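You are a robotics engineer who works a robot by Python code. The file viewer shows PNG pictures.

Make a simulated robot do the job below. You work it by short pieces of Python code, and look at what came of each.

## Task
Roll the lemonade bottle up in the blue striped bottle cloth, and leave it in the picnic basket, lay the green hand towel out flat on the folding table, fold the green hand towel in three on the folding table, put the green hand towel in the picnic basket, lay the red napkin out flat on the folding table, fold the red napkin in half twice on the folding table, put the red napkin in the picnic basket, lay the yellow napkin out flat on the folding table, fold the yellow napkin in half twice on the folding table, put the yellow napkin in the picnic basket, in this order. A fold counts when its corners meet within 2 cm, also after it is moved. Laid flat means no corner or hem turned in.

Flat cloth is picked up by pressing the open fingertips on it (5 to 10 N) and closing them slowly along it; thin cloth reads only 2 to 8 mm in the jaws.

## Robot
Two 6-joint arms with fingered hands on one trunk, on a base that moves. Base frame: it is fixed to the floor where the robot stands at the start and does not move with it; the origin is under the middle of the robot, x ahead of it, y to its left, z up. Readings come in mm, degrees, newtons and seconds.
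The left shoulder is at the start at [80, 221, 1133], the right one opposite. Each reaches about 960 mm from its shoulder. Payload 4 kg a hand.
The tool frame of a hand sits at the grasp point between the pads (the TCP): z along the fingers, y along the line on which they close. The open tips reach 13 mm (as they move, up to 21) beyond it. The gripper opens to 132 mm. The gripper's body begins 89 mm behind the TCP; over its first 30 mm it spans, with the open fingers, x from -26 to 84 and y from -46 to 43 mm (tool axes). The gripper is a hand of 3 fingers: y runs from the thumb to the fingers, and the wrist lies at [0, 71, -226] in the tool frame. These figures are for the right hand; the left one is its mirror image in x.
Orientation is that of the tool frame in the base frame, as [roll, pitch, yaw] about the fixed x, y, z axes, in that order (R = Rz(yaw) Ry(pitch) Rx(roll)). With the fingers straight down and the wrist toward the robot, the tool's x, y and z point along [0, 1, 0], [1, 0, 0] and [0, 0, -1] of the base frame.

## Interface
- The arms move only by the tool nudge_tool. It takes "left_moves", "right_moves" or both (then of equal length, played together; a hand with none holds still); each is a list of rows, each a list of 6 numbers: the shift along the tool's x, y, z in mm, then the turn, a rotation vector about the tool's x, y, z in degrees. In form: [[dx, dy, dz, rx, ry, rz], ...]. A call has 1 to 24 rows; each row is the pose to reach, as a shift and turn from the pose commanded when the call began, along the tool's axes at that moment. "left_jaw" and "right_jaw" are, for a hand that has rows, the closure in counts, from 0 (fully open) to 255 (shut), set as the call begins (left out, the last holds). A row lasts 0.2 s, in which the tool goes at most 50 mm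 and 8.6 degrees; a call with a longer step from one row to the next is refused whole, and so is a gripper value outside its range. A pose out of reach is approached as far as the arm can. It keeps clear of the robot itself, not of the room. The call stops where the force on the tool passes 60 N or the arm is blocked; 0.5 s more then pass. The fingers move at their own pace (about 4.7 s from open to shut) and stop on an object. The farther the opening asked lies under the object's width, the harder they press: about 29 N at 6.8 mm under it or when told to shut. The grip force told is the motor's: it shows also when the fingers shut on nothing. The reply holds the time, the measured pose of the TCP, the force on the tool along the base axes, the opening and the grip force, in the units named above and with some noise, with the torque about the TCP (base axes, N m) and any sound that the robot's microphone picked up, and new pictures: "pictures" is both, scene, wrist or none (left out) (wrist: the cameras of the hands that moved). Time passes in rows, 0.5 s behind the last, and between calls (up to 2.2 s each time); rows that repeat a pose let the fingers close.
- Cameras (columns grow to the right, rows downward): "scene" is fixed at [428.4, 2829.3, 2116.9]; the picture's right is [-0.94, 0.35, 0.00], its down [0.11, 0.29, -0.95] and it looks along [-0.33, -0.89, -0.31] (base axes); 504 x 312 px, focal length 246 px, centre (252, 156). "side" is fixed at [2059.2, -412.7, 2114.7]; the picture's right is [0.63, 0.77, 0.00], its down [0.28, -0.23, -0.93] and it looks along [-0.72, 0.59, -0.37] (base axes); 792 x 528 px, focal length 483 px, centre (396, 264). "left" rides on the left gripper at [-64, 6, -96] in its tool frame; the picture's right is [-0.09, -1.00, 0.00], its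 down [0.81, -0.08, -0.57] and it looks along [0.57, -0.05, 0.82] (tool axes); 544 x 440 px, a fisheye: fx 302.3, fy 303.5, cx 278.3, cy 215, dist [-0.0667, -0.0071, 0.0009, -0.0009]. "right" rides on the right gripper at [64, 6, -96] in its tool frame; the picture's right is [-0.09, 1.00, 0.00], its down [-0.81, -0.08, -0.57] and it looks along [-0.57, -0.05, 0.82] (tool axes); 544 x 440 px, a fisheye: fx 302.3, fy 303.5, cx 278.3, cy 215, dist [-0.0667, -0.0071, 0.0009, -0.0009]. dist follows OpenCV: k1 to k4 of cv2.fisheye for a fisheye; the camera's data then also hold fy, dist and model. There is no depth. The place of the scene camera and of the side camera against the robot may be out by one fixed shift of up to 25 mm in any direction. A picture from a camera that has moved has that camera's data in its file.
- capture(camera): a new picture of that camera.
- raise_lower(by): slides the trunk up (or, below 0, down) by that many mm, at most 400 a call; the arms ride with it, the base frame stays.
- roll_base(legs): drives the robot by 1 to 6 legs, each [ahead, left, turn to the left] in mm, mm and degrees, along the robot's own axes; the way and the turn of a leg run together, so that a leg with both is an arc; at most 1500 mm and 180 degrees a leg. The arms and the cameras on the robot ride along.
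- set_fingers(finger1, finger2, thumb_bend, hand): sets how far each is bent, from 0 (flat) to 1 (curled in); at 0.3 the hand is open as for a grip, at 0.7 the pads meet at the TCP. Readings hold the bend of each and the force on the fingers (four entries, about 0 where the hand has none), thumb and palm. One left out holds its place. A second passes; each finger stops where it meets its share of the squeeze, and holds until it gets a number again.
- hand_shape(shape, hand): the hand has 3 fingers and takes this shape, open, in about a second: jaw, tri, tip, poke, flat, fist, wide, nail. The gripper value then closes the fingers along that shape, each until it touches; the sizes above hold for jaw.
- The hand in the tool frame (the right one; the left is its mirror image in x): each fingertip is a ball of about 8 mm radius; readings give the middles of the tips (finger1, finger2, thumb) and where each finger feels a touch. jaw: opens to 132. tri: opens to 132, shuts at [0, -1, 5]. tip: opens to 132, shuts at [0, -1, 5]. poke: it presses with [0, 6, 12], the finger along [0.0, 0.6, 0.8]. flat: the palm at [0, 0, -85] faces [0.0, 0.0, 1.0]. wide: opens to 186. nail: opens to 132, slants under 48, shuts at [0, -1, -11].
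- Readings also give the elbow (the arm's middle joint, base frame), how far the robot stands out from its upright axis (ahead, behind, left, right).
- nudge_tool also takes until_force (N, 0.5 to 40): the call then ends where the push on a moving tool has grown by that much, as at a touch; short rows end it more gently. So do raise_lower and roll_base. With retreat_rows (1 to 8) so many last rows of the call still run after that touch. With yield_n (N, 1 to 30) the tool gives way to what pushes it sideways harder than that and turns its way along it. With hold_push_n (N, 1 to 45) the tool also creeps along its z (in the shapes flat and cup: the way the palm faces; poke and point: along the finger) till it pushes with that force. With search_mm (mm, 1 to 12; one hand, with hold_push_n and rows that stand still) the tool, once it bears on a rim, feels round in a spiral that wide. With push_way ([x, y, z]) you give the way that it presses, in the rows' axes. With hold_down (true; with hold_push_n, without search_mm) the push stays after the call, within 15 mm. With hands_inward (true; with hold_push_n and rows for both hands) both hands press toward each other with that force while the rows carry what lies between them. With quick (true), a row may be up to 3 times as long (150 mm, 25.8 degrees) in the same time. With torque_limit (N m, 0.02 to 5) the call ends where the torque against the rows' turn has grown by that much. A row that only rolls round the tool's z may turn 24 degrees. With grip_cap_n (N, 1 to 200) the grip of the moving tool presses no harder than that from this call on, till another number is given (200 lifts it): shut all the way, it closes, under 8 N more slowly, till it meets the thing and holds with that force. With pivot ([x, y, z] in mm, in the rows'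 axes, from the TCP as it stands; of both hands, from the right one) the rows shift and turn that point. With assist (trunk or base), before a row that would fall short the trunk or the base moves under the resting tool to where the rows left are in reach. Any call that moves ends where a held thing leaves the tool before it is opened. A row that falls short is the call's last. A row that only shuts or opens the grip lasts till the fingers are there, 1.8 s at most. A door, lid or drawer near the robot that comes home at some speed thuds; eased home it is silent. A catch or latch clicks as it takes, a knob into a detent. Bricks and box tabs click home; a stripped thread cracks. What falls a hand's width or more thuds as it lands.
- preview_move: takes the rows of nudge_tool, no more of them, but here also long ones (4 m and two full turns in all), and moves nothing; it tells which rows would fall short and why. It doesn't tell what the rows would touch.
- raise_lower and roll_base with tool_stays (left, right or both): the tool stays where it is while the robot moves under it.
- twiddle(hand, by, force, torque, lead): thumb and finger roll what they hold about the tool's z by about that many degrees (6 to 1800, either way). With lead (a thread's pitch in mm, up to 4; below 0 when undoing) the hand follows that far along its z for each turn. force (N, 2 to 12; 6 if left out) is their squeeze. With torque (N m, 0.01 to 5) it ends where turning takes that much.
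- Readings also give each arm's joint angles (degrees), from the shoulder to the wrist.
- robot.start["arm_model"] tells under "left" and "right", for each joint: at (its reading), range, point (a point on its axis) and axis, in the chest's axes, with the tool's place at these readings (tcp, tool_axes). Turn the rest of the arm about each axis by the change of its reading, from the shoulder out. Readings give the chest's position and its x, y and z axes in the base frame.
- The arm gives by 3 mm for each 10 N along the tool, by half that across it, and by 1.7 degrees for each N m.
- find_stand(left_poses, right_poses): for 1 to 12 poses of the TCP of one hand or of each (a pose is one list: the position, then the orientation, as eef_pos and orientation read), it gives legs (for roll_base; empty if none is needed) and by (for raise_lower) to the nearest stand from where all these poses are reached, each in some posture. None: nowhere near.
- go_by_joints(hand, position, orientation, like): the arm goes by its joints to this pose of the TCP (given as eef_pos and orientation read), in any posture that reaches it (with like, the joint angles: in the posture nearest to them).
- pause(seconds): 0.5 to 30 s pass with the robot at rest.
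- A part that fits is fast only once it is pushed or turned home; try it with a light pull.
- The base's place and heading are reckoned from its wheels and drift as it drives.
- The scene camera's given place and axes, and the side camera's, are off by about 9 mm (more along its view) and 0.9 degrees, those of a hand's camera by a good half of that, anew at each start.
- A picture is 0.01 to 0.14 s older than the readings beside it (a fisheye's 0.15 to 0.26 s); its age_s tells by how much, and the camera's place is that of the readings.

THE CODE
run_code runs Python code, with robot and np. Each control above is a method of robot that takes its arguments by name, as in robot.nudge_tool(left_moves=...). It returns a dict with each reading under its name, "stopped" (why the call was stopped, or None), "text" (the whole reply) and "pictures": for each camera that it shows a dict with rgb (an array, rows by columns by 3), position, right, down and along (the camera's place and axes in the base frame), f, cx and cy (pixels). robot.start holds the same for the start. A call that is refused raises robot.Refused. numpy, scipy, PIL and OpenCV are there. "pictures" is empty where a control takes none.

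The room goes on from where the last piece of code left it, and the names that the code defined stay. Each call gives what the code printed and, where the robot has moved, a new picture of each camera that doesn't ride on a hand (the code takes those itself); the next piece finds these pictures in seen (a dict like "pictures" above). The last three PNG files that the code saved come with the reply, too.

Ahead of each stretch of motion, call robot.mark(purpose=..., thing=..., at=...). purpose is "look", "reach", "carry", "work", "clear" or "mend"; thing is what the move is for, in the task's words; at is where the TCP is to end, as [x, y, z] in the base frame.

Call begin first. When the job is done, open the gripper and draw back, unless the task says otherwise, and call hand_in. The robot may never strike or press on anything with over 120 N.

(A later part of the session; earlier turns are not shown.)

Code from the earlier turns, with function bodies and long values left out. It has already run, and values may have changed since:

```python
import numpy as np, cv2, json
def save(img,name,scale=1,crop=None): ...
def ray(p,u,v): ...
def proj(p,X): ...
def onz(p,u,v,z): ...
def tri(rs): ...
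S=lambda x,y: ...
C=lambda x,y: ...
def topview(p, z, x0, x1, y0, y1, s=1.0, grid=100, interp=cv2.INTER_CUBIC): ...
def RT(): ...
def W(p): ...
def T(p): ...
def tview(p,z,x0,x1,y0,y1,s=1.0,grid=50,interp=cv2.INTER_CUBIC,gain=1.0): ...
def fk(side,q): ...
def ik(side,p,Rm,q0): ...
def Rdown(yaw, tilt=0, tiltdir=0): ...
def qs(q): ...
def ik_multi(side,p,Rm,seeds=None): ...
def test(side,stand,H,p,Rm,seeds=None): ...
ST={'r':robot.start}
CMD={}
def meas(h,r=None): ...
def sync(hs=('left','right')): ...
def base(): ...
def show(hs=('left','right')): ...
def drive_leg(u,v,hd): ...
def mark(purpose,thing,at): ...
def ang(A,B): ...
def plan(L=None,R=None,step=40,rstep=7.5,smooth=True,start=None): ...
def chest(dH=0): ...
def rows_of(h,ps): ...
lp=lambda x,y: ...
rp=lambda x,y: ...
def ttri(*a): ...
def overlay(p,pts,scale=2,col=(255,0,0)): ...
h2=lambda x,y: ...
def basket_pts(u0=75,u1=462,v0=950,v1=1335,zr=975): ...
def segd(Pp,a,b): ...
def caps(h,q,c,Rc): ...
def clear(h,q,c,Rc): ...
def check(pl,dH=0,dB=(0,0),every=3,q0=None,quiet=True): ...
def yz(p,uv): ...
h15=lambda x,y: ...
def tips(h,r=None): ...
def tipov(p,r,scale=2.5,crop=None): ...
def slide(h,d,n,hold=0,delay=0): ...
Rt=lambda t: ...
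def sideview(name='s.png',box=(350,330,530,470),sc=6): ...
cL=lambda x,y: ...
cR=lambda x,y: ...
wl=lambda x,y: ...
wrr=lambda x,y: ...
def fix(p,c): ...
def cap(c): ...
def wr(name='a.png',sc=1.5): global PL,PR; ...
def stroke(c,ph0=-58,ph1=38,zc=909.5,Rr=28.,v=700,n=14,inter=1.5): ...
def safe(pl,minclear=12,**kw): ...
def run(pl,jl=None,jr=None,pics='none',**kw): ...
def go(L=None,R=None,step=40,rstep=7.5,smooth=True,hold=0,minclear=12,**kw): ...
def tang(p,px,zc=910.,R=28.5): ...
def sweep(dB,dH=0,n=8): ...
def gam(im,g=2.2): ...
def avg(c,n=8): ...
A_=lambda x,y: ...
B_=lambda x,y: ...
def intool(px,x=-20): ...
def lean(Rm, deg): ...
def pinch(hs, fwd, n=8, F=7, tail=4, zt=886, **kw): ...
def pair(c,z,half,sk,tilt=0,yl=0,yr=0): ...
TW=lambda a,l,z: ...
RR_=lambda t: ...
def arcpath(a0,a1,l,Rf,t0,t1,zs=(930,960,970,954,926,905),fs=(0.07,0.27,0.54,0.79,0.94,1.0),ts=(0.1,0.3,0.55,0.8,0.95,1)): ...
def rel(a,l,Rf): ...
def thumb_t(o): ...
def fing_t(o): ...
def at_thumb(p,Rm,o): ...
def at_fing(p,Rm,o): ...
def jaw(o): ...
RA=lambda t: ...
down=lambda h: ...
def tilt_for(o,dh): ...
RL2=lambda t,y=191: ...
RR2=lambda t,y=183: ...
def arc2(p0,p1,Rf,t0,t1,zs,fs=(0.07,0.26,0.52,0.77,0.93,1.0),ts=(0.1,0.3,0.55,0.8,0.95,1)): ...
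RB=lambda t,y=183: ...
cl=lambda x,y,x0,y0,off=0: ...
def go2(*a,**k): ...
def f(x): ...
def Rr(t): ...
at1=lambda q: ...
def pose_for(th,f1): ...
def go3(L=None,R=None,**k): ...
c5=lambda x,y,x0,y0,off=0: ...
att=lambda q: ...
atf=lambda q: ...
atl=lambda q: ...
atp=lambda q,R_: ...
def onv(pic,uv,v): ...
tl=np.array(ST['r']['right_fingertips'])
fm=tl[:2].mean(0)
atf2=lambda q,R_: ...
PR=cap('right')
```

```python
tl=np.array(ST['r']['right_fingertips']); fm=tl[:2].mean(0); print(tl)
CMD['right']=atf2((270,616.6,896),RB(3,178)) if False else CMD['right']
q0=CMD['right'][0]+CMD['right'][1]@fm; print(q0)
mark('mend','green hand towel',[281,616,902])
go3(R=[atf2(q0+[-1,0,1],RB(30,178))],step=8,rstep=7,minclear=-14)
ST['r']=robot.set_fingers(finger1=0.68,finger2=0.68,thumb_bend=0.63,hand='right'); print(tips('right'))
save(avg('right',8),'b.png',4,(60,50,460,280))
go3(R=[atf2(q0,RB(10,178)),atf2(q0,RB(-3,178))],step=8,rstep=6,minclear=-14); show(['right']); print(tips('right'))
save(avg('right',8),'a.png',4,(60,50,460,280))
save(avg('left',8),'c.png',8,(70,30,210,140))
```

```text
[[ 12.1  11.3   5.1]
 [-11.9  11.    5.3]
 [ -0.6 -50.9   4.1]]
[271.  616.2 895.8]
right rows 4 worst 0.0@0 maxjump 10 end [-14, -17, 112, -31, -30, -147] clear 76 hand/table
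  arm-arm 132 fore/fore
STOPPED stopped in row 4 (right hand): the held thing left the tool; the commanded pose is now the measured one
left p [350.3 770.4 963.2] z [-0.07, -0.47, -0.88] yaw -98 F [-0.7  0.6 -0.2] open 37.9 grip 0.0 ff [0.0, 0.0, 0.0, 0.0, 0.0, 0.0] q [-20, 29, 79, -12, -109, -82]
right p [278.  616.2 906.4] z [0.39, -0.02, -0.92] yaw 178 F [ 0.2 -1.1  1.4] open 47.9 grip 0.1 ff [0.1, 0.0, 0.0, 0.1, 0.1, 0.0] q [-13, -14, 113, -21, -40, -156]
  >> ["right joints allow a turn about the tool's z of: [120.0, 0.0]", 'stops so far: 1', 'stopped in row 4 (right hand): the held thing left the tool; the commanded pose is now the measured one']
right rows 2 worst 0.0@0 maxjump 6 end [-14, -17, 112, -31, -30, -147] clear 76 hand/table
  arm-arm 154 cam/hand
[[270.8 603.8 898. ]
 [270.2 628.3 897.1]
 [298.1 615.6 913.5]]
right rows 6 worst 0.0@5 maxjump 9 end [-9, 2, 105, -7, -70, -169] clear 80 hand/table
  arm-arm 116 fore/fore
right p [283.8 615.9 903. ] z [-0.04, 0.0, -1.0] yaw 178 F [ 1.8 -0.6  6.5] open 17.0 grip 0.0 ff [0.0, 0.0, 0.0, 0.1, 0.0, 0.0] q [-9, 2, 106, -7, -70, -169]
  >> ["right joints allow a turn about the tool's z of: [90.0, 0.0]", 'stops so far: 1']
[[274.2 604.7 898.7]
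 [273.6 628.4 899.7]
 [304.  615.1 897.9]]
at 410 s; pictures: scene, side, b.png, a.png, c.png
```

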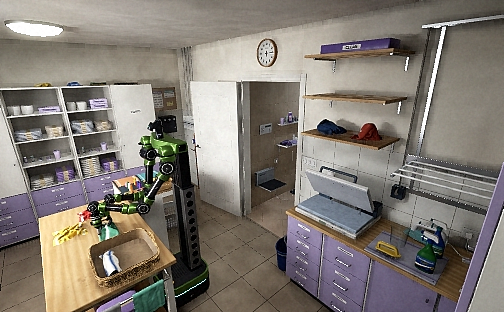

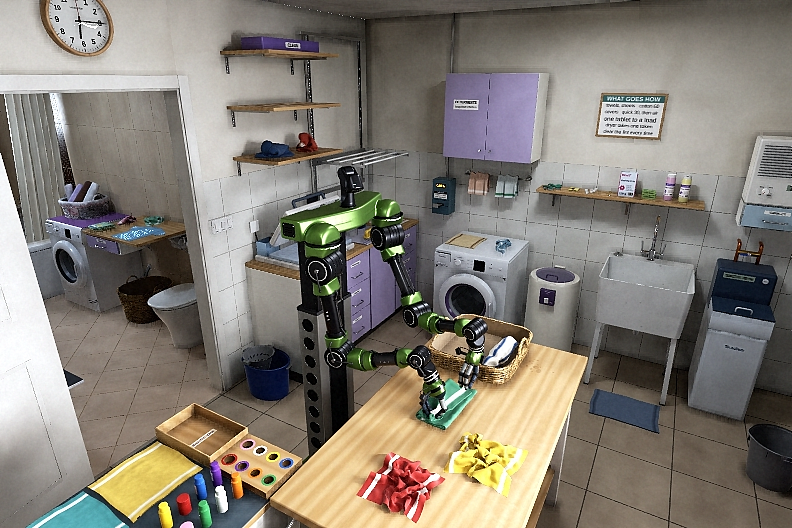

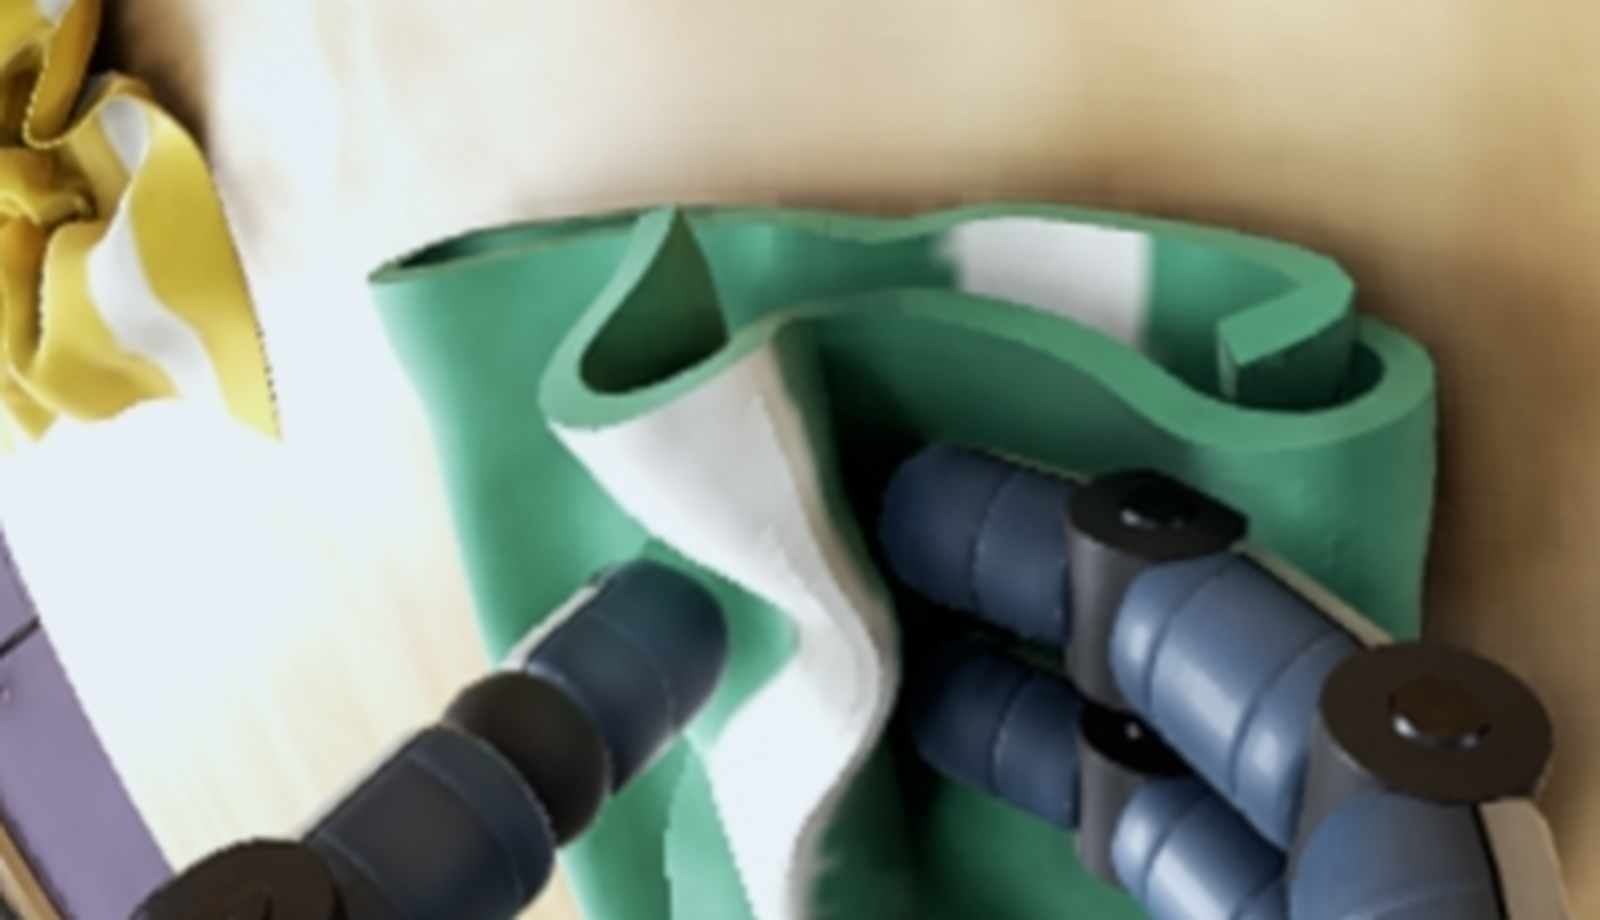

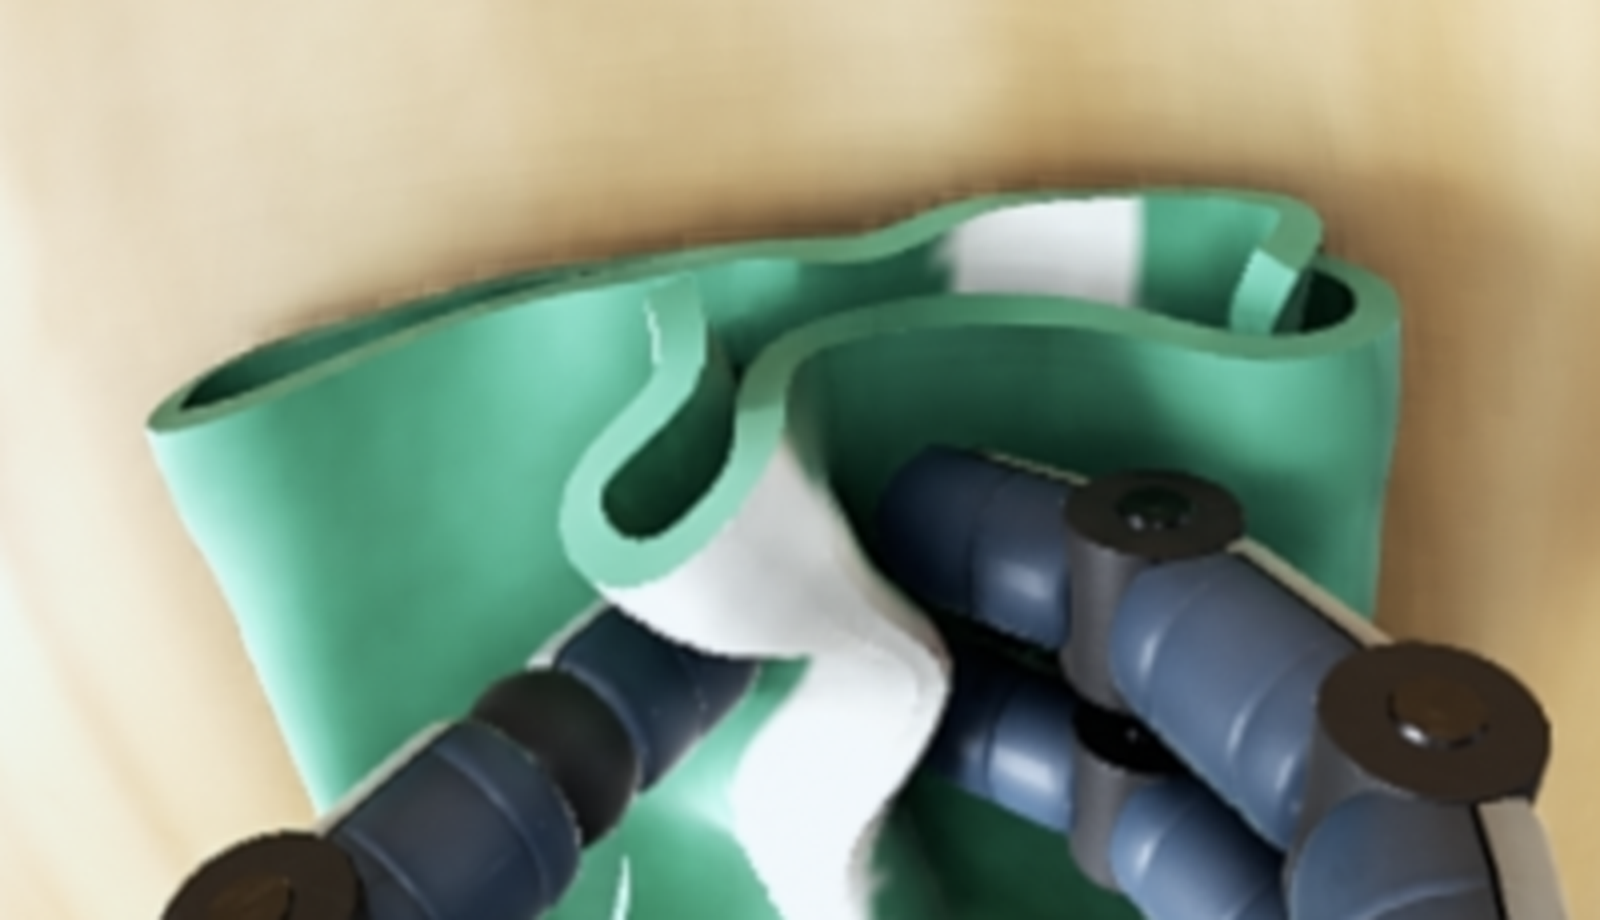

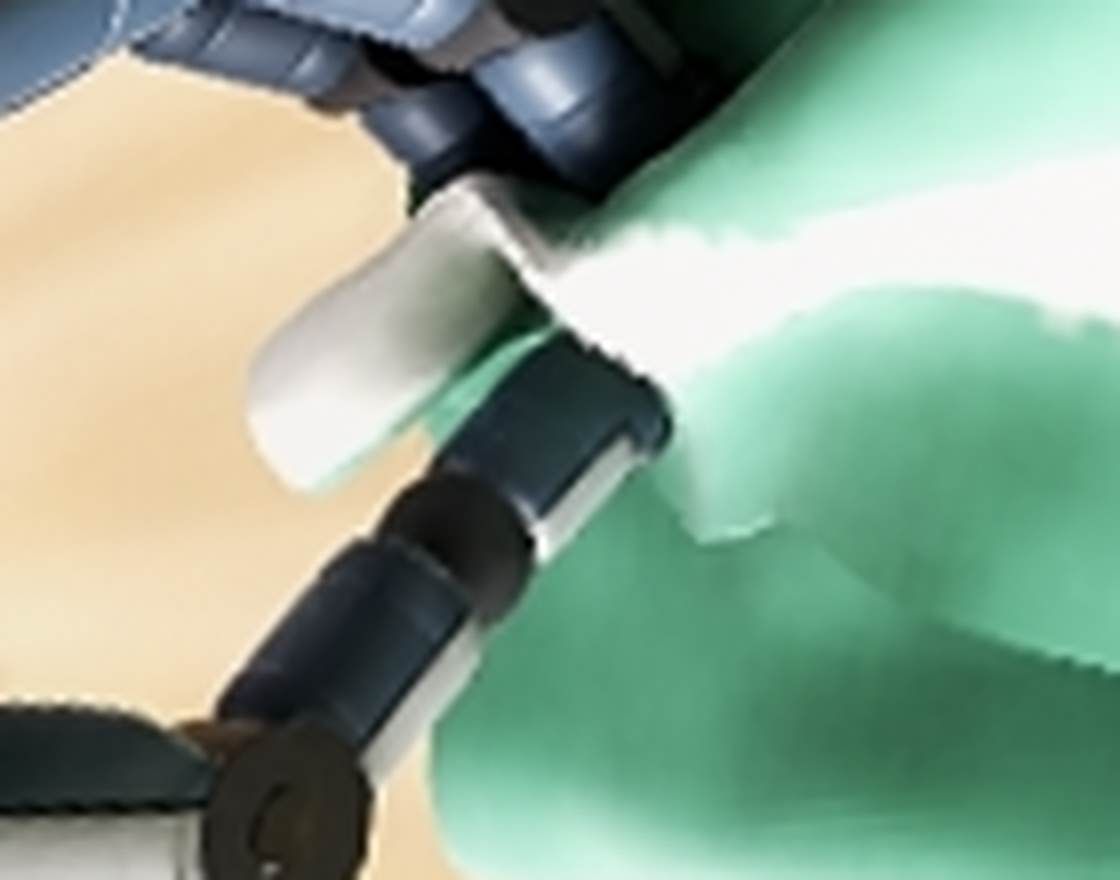

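```python
ST['r']=robot.set_fingers(finger1=0.68,finger2=0.68,thumb_bend=0.46,hand='right'); show(['right']); print(tips('right'))
save(avg('right',8),'a.png',4,(60,50,460,280))
save(avg('left',8),'b.png',8,(70,30,210,140))
PR=cap('right')
save(tview(PR,893,190,400,550,720,3.5),'c.png')
```

```text
right p [282.1 616.  902.7] z [-0.04, 0.0, -1.0] yaw 178 F [-2.4  0.2  7.1] open 38.6 grip 0.1 ff [0.0, 0.0, 0.1, 0.0, 0.0, 0.1] q [-9, 2, 106, -7, -70, -169]
  >> ['stops so far: 1']
[[272.5 604.7 898.4]
 [271.9 628.5 899.5]
 [325.4 614.5 897.4]]
at 411 s; pictures: scene, side, a.png, b.png, c.png
```

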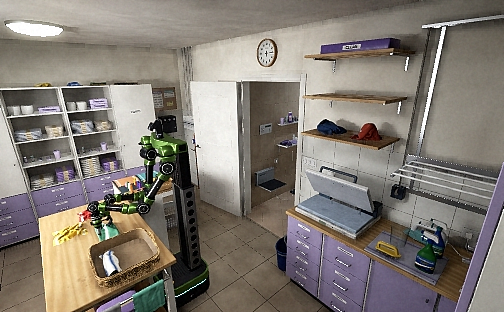

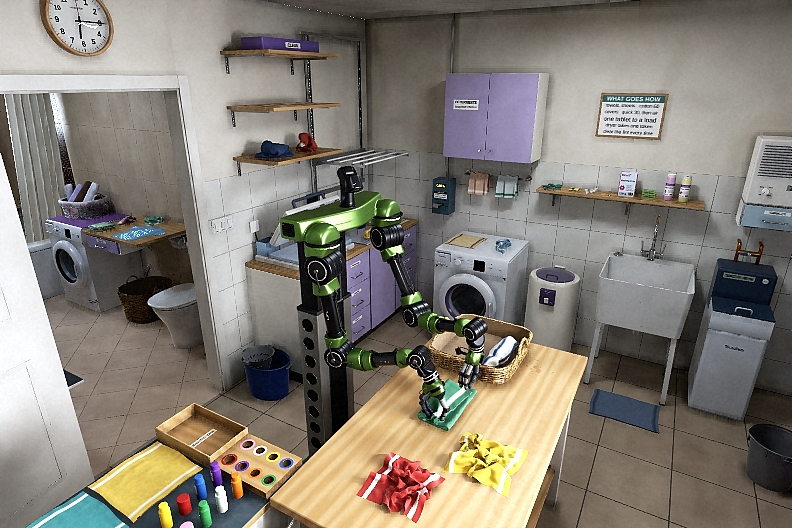

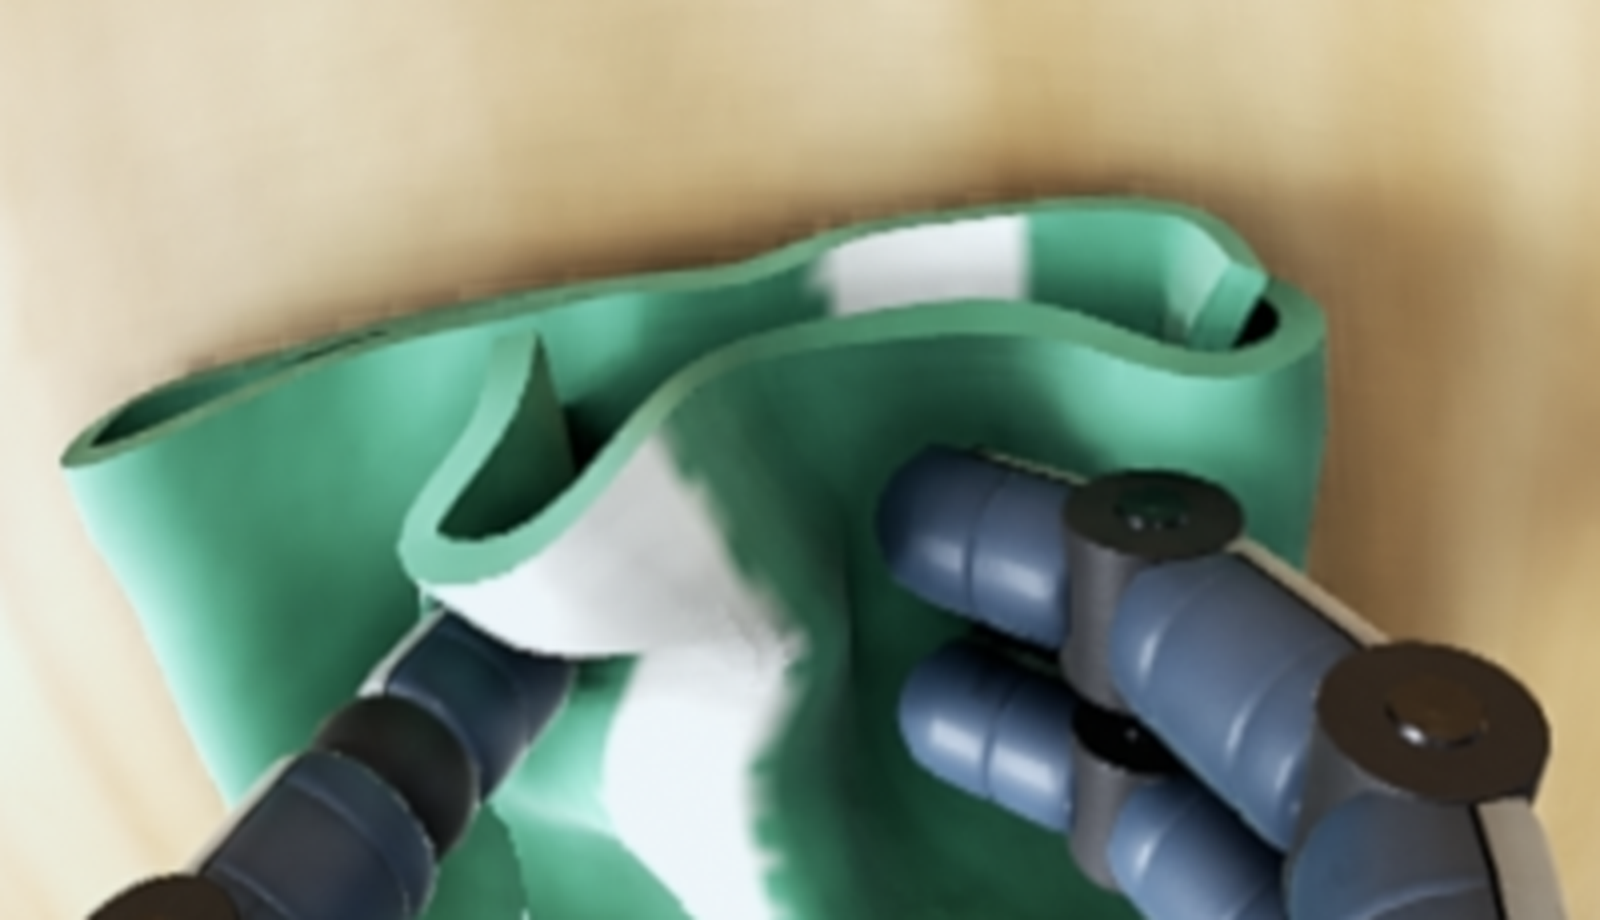

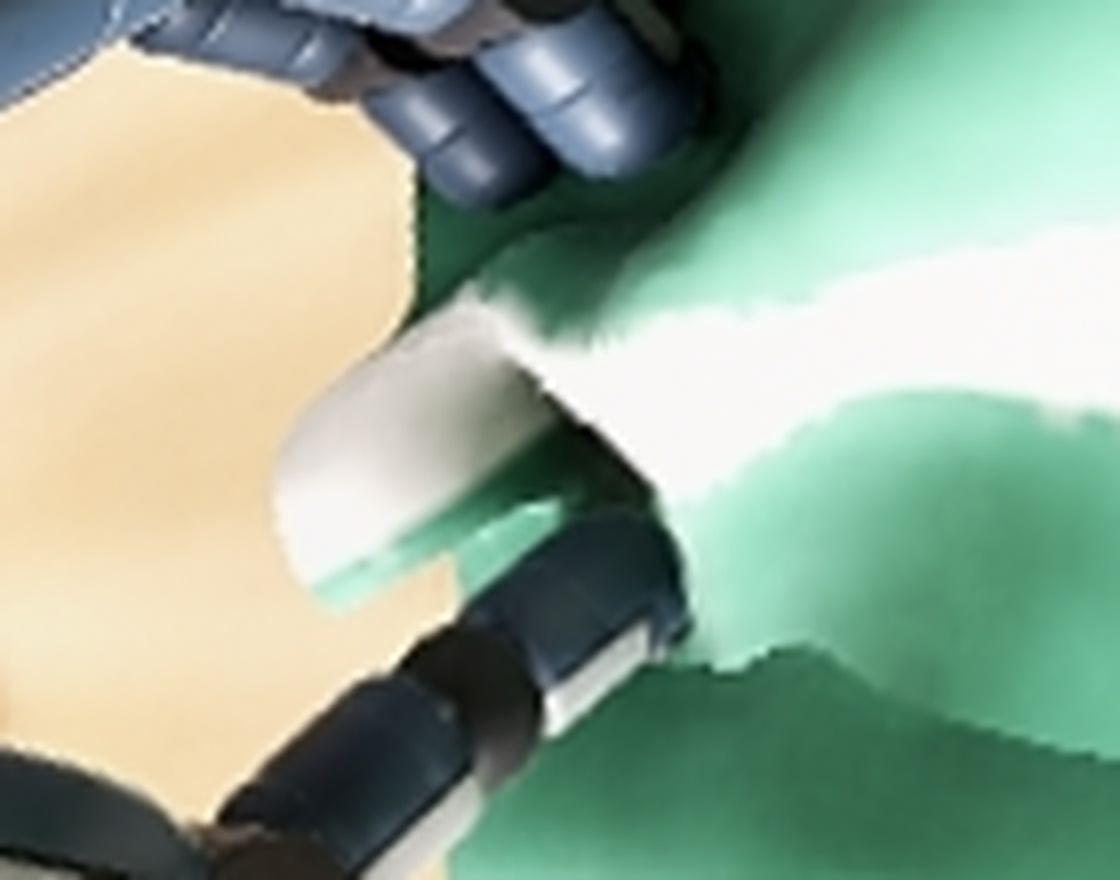

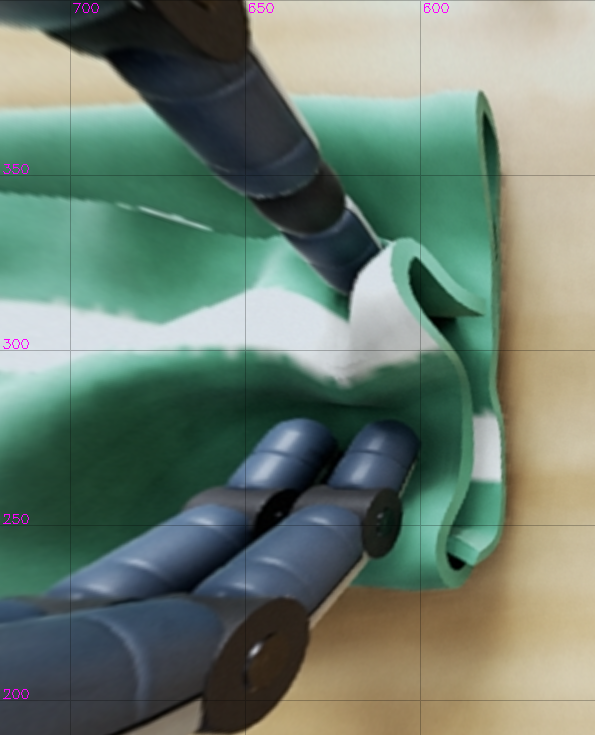

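```python
def loads(h):
    r=ST['r']; F=np.array(r[h+'_contact_force'])@RT(); k=[k for k in r if k.startswith(h) and 'torque' in k][0]; M=np.array(r[k])@RT()*1000
    p,Rm=meas(h); t=tips(h)-[0,0,8]; f=t[:2].mean(0)-p; th=t[2]-p
    d=(th-f); d[2]=0; d/=np.linalg.norm(d); n=np.cross([0,0,1],d)
    # M.n = sum(dz*Fd - dd*Fz)
    s=((f[2]+th[2])/2*(F@d)-M@n)
    Nt=(s-(f@d)*F[2])/((th-f)@d); return 'thumb %.1f fingers %.1f'%(Nt,F[2]-Nt), np.round(M)
print(loads('right'))
mark('mend','green hand towel',[282,616,901])
go3(R=[atf2(q0+[0,0,-1.6],RB(0.5,178))],step=2,rstep=3,minclear=-14,hold=2); show(['right']); print(tips('right')); print(loads('right'))
```

```text
Traceback (most recent call last):
  File "code160", line 9, in <module>
    print(loads('right'))
          ~~~~~^^^^^^^^^
  File "code160", line 3, in loads
    r=ST['r']; F=np.array(r[h+'_contact_force'])@RT(); k=[k for k in r if k.startswith(h) and 'torque' in k][0]; M=np.array(r[k])@RT()*1000
                                                         ~~~~~~~~~~~~~~~~~~~~~~~~~~~~~~~~~~~~~~~~~~~~~~~~~~~^^^
IndexError: list index out of range
at 411 s; pictures: none, as the robot has not moved
```

```python
print(list(ST['r'].keys())); print(ST['r']['text'])
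```

```text
['stopped', 'text', 'clock', 'left_eef_pos', 'left_orientation', 'left_contact_force', 'left_mean force', 'left_moment', 'left_opening', 'left_gripper_force', 'left_shape', 'left_bend', 'left_finger forces', 'left_fingertips', 'left_joint angles', 'left_elbow', 'right_eef_pos', 'right_orientation', 'right_contact_force', 'right_mean force', 'right_moment', 'right_opening', 'right_gripper_force', 'right_shape', 'right_bend', 'right_finger forces', 'right_fingertips', 'right_joint angles', 'right_elbow', 'trunk travel left (down, up)', 'robot x, y, heading', 'stands out', 'chest position', 'chest axes', 'stops so far', 'pictures']
clock: 410.8
left_eef_pos: [971.5, 852.5, 963.4]
left_orientation: [151.7, 0.0, 12.5]
left_contact_force: [-1.1, 0.9, -0.3]
left_mean force: [-0.97, 0.59, -0.2]
left_moment: [-0.16, -0.12, 0.11]
left_opening: 37.9
left_gripper_force: 0.1
left_shape: fingers
left_bend: [0.66, 0.66, 0.53]
left_finger forces: [0.1, 0.1, 0.1, 0.1, 0.0, 0.0]
left_fingertips: [[-11.7, 15.7, 5.3], [11.5, 14.4, 5.2], [0.2, -36.6, 3.8]]
left_joint angles: [-19.8, 28.6, 0.0, 79.0, -12.2, -109.4, -82.5]
left_elbow: [622.0, 889.0, 1130.0]
right_eef_pos: [962.3, 683.9, 902.7]
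right_orientation: [177.6, 0.2, -71.2]
right_contact_force: [-2.3, -0.7, 7.1]
right_mean force: [-1.1, -0.73, 6.69]
right_moment: [0.05, -0.15, 0.01]
right_opening: 38.6
right_gripper_force: 0.1
right_shape: fingers
right_bend: [0.7, 0.69, 0.5]
right_finger forces: [0.0, 0.0, 0.1, 0.0, 0.0, 0.1]
right_fingertips: [[11.6, 9.0, 4.6], [-12.1, 10.4, 3.7], [0.2, -43.5, 3.5]]
right_joint angles: [-8.7, 1.5, 0.0, 105.8, -6.9, -70.1, -168.8]
right_elbow: [609.0, 495.0, 1067.0]
trunk travel left (down, up): [-693.0, 147.0]
robot x, y, heading: [415.3, 650.3, 20.8]
stands out: [650.0, 290.0, 310.0, 300.0]
chest position: [416.5, 650.0, 1440.7]
chest axes: [[0.9336, 0.3583, -0.0018], [-0.3583, 0.9336, 0.0002], [0.0017, 0.0005, 1.0]]
stops so far: 1
at 411 s; pictures: none, as the robot has not moved
```

```python
mark('mend','green hand towel',[282,616,901])
go3(R=[atf2(q0+[0,0,-2.2],RB(2,178))],step=2,rstep=3,minclear=-14,hold=1); show(['right']); print(tips('right'),ST['r']['right_moment'])
ST['r']=robot.set_fingers(finger1=0.68,finger2=0.68,thumb_bend=0.34,hand='right'); show(['right']); print(tips('right'),ST['r']['right_moment'])
save(avg('right',8),'a.png',4,(60,50,460,280))
save(avg('left',8),'b.png',8,(70,30,210,160))
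PR=cap('right')
save(tview(PR,893,190,400,550,720,3.5),'c.png')
```

```text
right rows 3 worst 0.0@0 maxjump 3 end [-9, -1, 107, -9, -65, -168] clear 84 hand/table
  arm-arm 119 fore/fore
right p [281.9 616.  901.5] z [0.03, -0.0, -1.0] yaw 178 F [-1.1 -0.6  7.4] open 42.4 grip 0.1 ff [0.1, 0.0, 0.0, 0.1, 0.0, 0.0] q [-9, -1, 108, -9, -65, -168]
  >> ["right joints allow a turn about the tool's z of: [90.0, 0.0]", 'stops so far: 1']
[[272.6 604.7 896.6]
 [272.  628.5 897.4]
 [329.4 614.6 899.5]] [0.07, 0.18, 0.03]
right p [282.1 615.9 901.4] z [0.03, -0.0, -1.0] yaw 178 F [-0.6 -0.4  6.8] open 63.8 grip 0.0 ff [0.0, 0.0, 0.1, 0.0, 0.0, 0.1] q [-9, -1, 108, -9, -65, -167]
  >> ['stops so far: 1']
[[271.7 604.4 895.5]
 [272.2 628.4 897.4]
 [349.7 613.8 898.7]] [0.04, 0.18, 0.01]
at 413 s; pictures: scene, side, a.png, b.png, c.png
```

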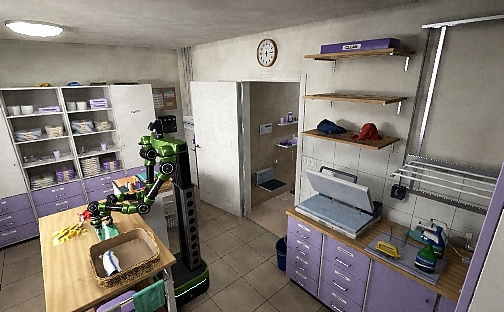

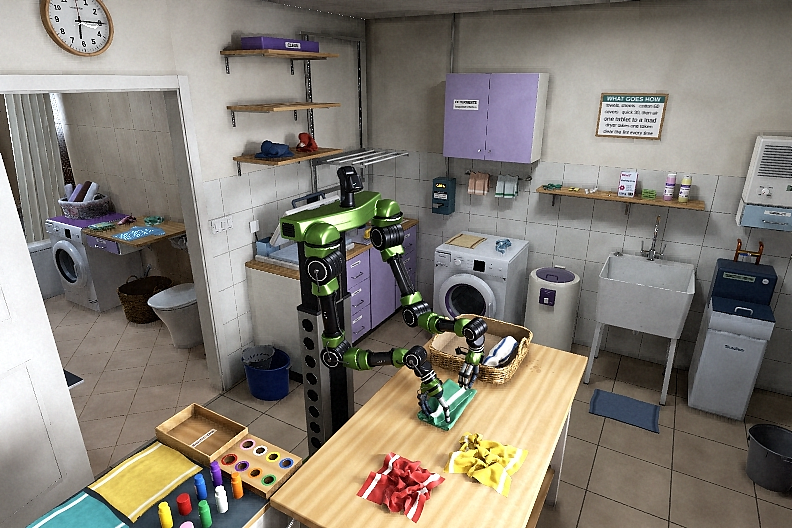

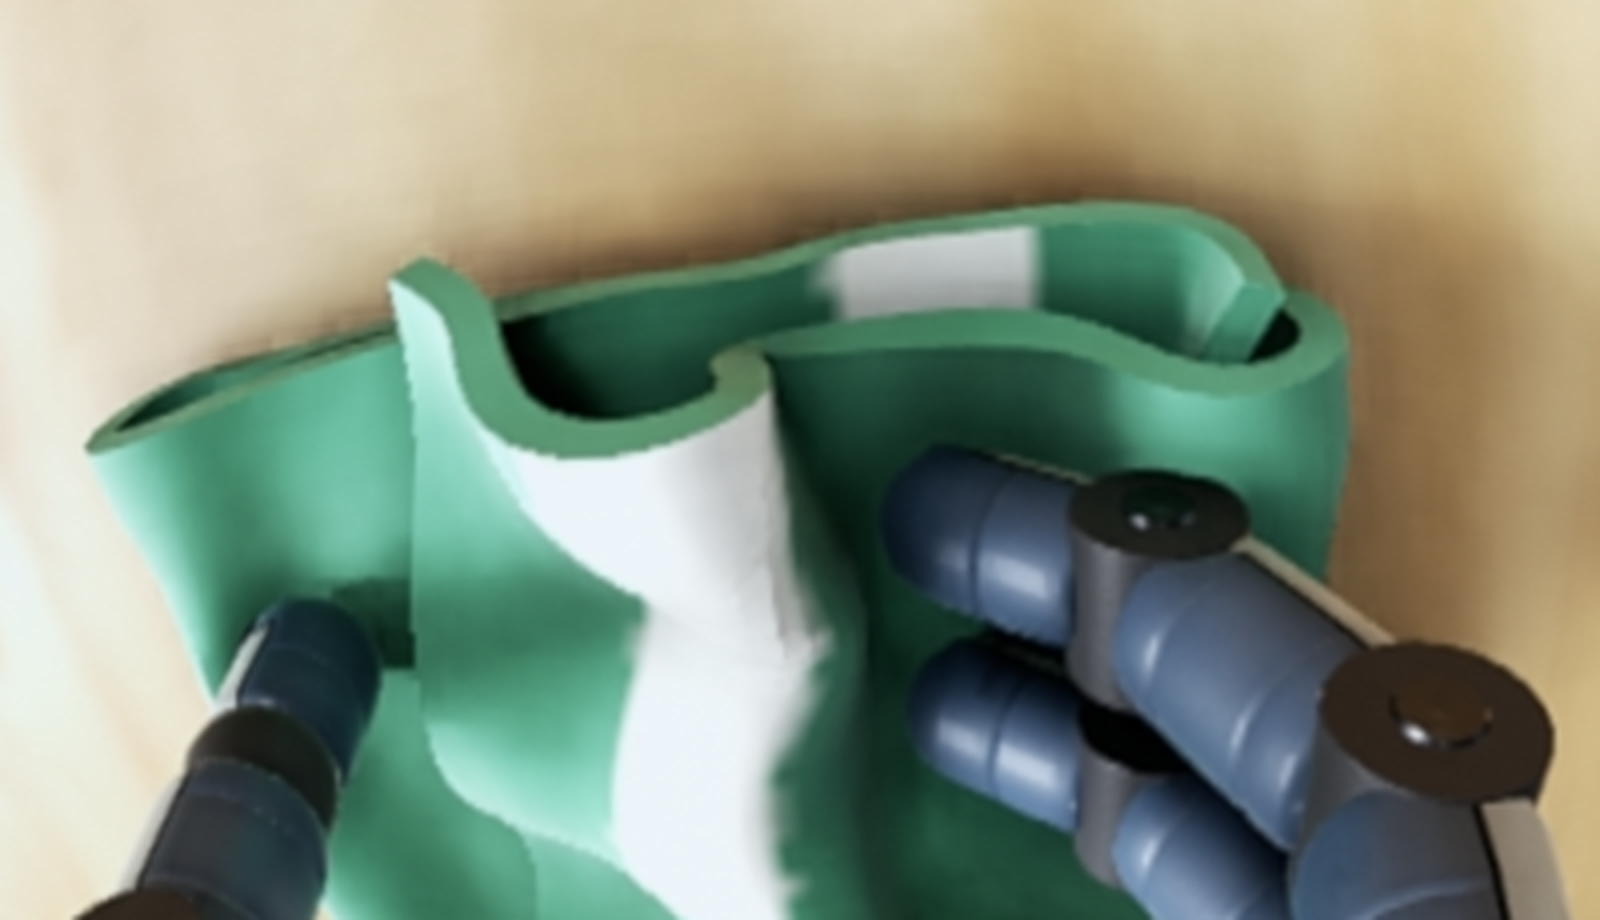

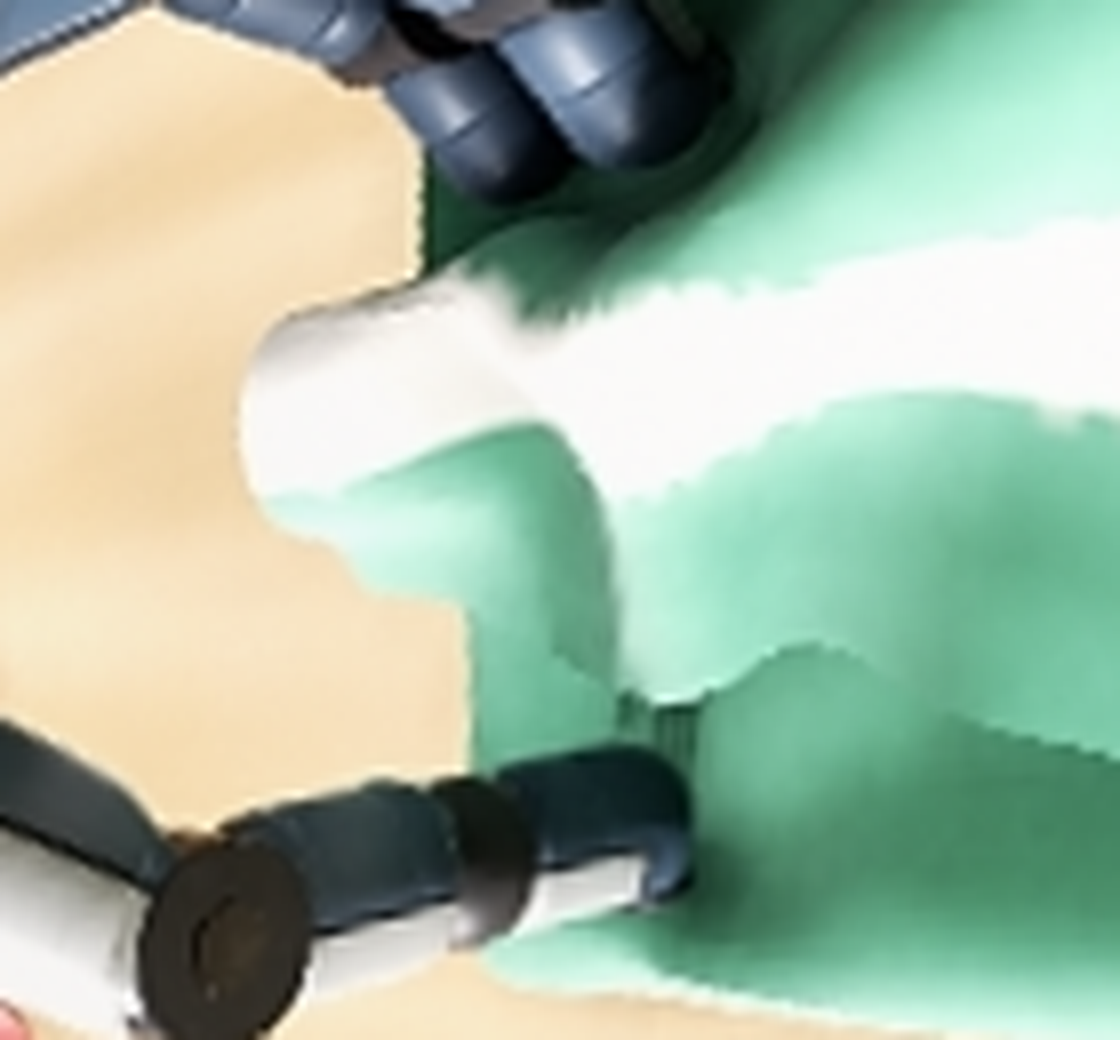

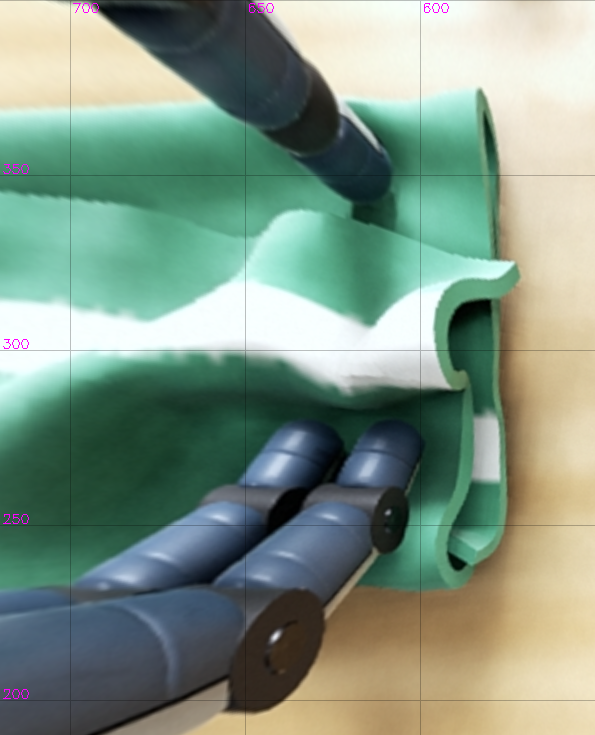

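```python
q1=q0+[0,0,-1.5]
mark('mend','green hand towel',[282,616,901])
go3(R=[atf2(q1+[-1,0,1],RB(22,178))],step=8,rstep=7,minclear=-14)
ST['r']=robot.set_fingers(finger1=0.68,finger2=0.68,thumb_bend=0.535,hand='right'); print(tips('right'))
go3(R=[atf2(q1,RB(8,178)),atf2(q1+[0,0,-1.2],RB(0.3,178))],step=8,rstep=6,minclear=-14); show(['right']); print(tips('right'),ST['r']['right_moment'])
save(avg('right',8),'a.png',4,(60,50,460,280))
save(avg('left',8),'b.png',8,(70,30,210,160))
```

```text
right rows 3 worst 0.0@0 maxjump 9 end [-12, -13, 113, -20, -40, -157] clear 81 hand/table
  arm-arm 131 fore/fore
STOPPED stopped in row 3 (right hand): the held thing left the tool; the commanded pose is now the measured one
left p [350.3 770.4 963.3] z [-0.07, -0.47, -0.88] yaw -98 F [-0.4  0.9 -0.3] open 37.9 grip 0.1 ff [0.1, 0.1, 0.1, 0.0, 0.1, 0.0] q [-20, 29, 79, -12, -109, -82]
right p [278.5 615.8 905.8] z [0.36, -0.02, -0.93] yaw 178 F [-0.  -0.9  1.6] open 64.2 grip 0.0 ff [0.0, 0.0, 0.0, 0.1, 0.0, 0.0] q [-12, -13, 113, -20, -42, -158]
  >> ["right joints allow a turn about the tool's z of: [120.0, 0.0]", 'stops so far: 1', 'stopped in row 3 (right hand): the held thing left the tool; the commanded pose is now the measured one']
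right rows 1 worst 0.0@0 maxjump 2 end [-12, -13, 113, -20, -40, -157] clear 81 hand/table
  arm-arm 150 fore/fore
[[270.3 604.3 895.9]
 [270.3 628.3 897.6]
 [315.2 614.8 915.6]]
right rows 4 worst 0.0@3 maxjump 7 end [-9, 0, 106, -8, -66, -168] clear 83 hand/table
  arm-arm 121 fore/fore
right p [282.6 615.7 901.4] z [0.01, 0.0, -1.0] yaw 178 F [-0.4 -0.5  7.4] open 32.8 grip 0.2 ff [0.0, 0.0, 0.1, 0.1, 0.0, 0.1] q [-9, 0, 107, -8, -67, -168]
  >> ["right joints allow a turn about the tool's z of: [90.0, 0.0]", 'stops so far: 1']
[[272.7 604.4 896.9]
 [272.6 628.2 897.6]
 [319.6 614.6 898.6]] [0.07, -0.19, 0.0]
at 418 s; pictures: scene, side, a.png, b.png
```

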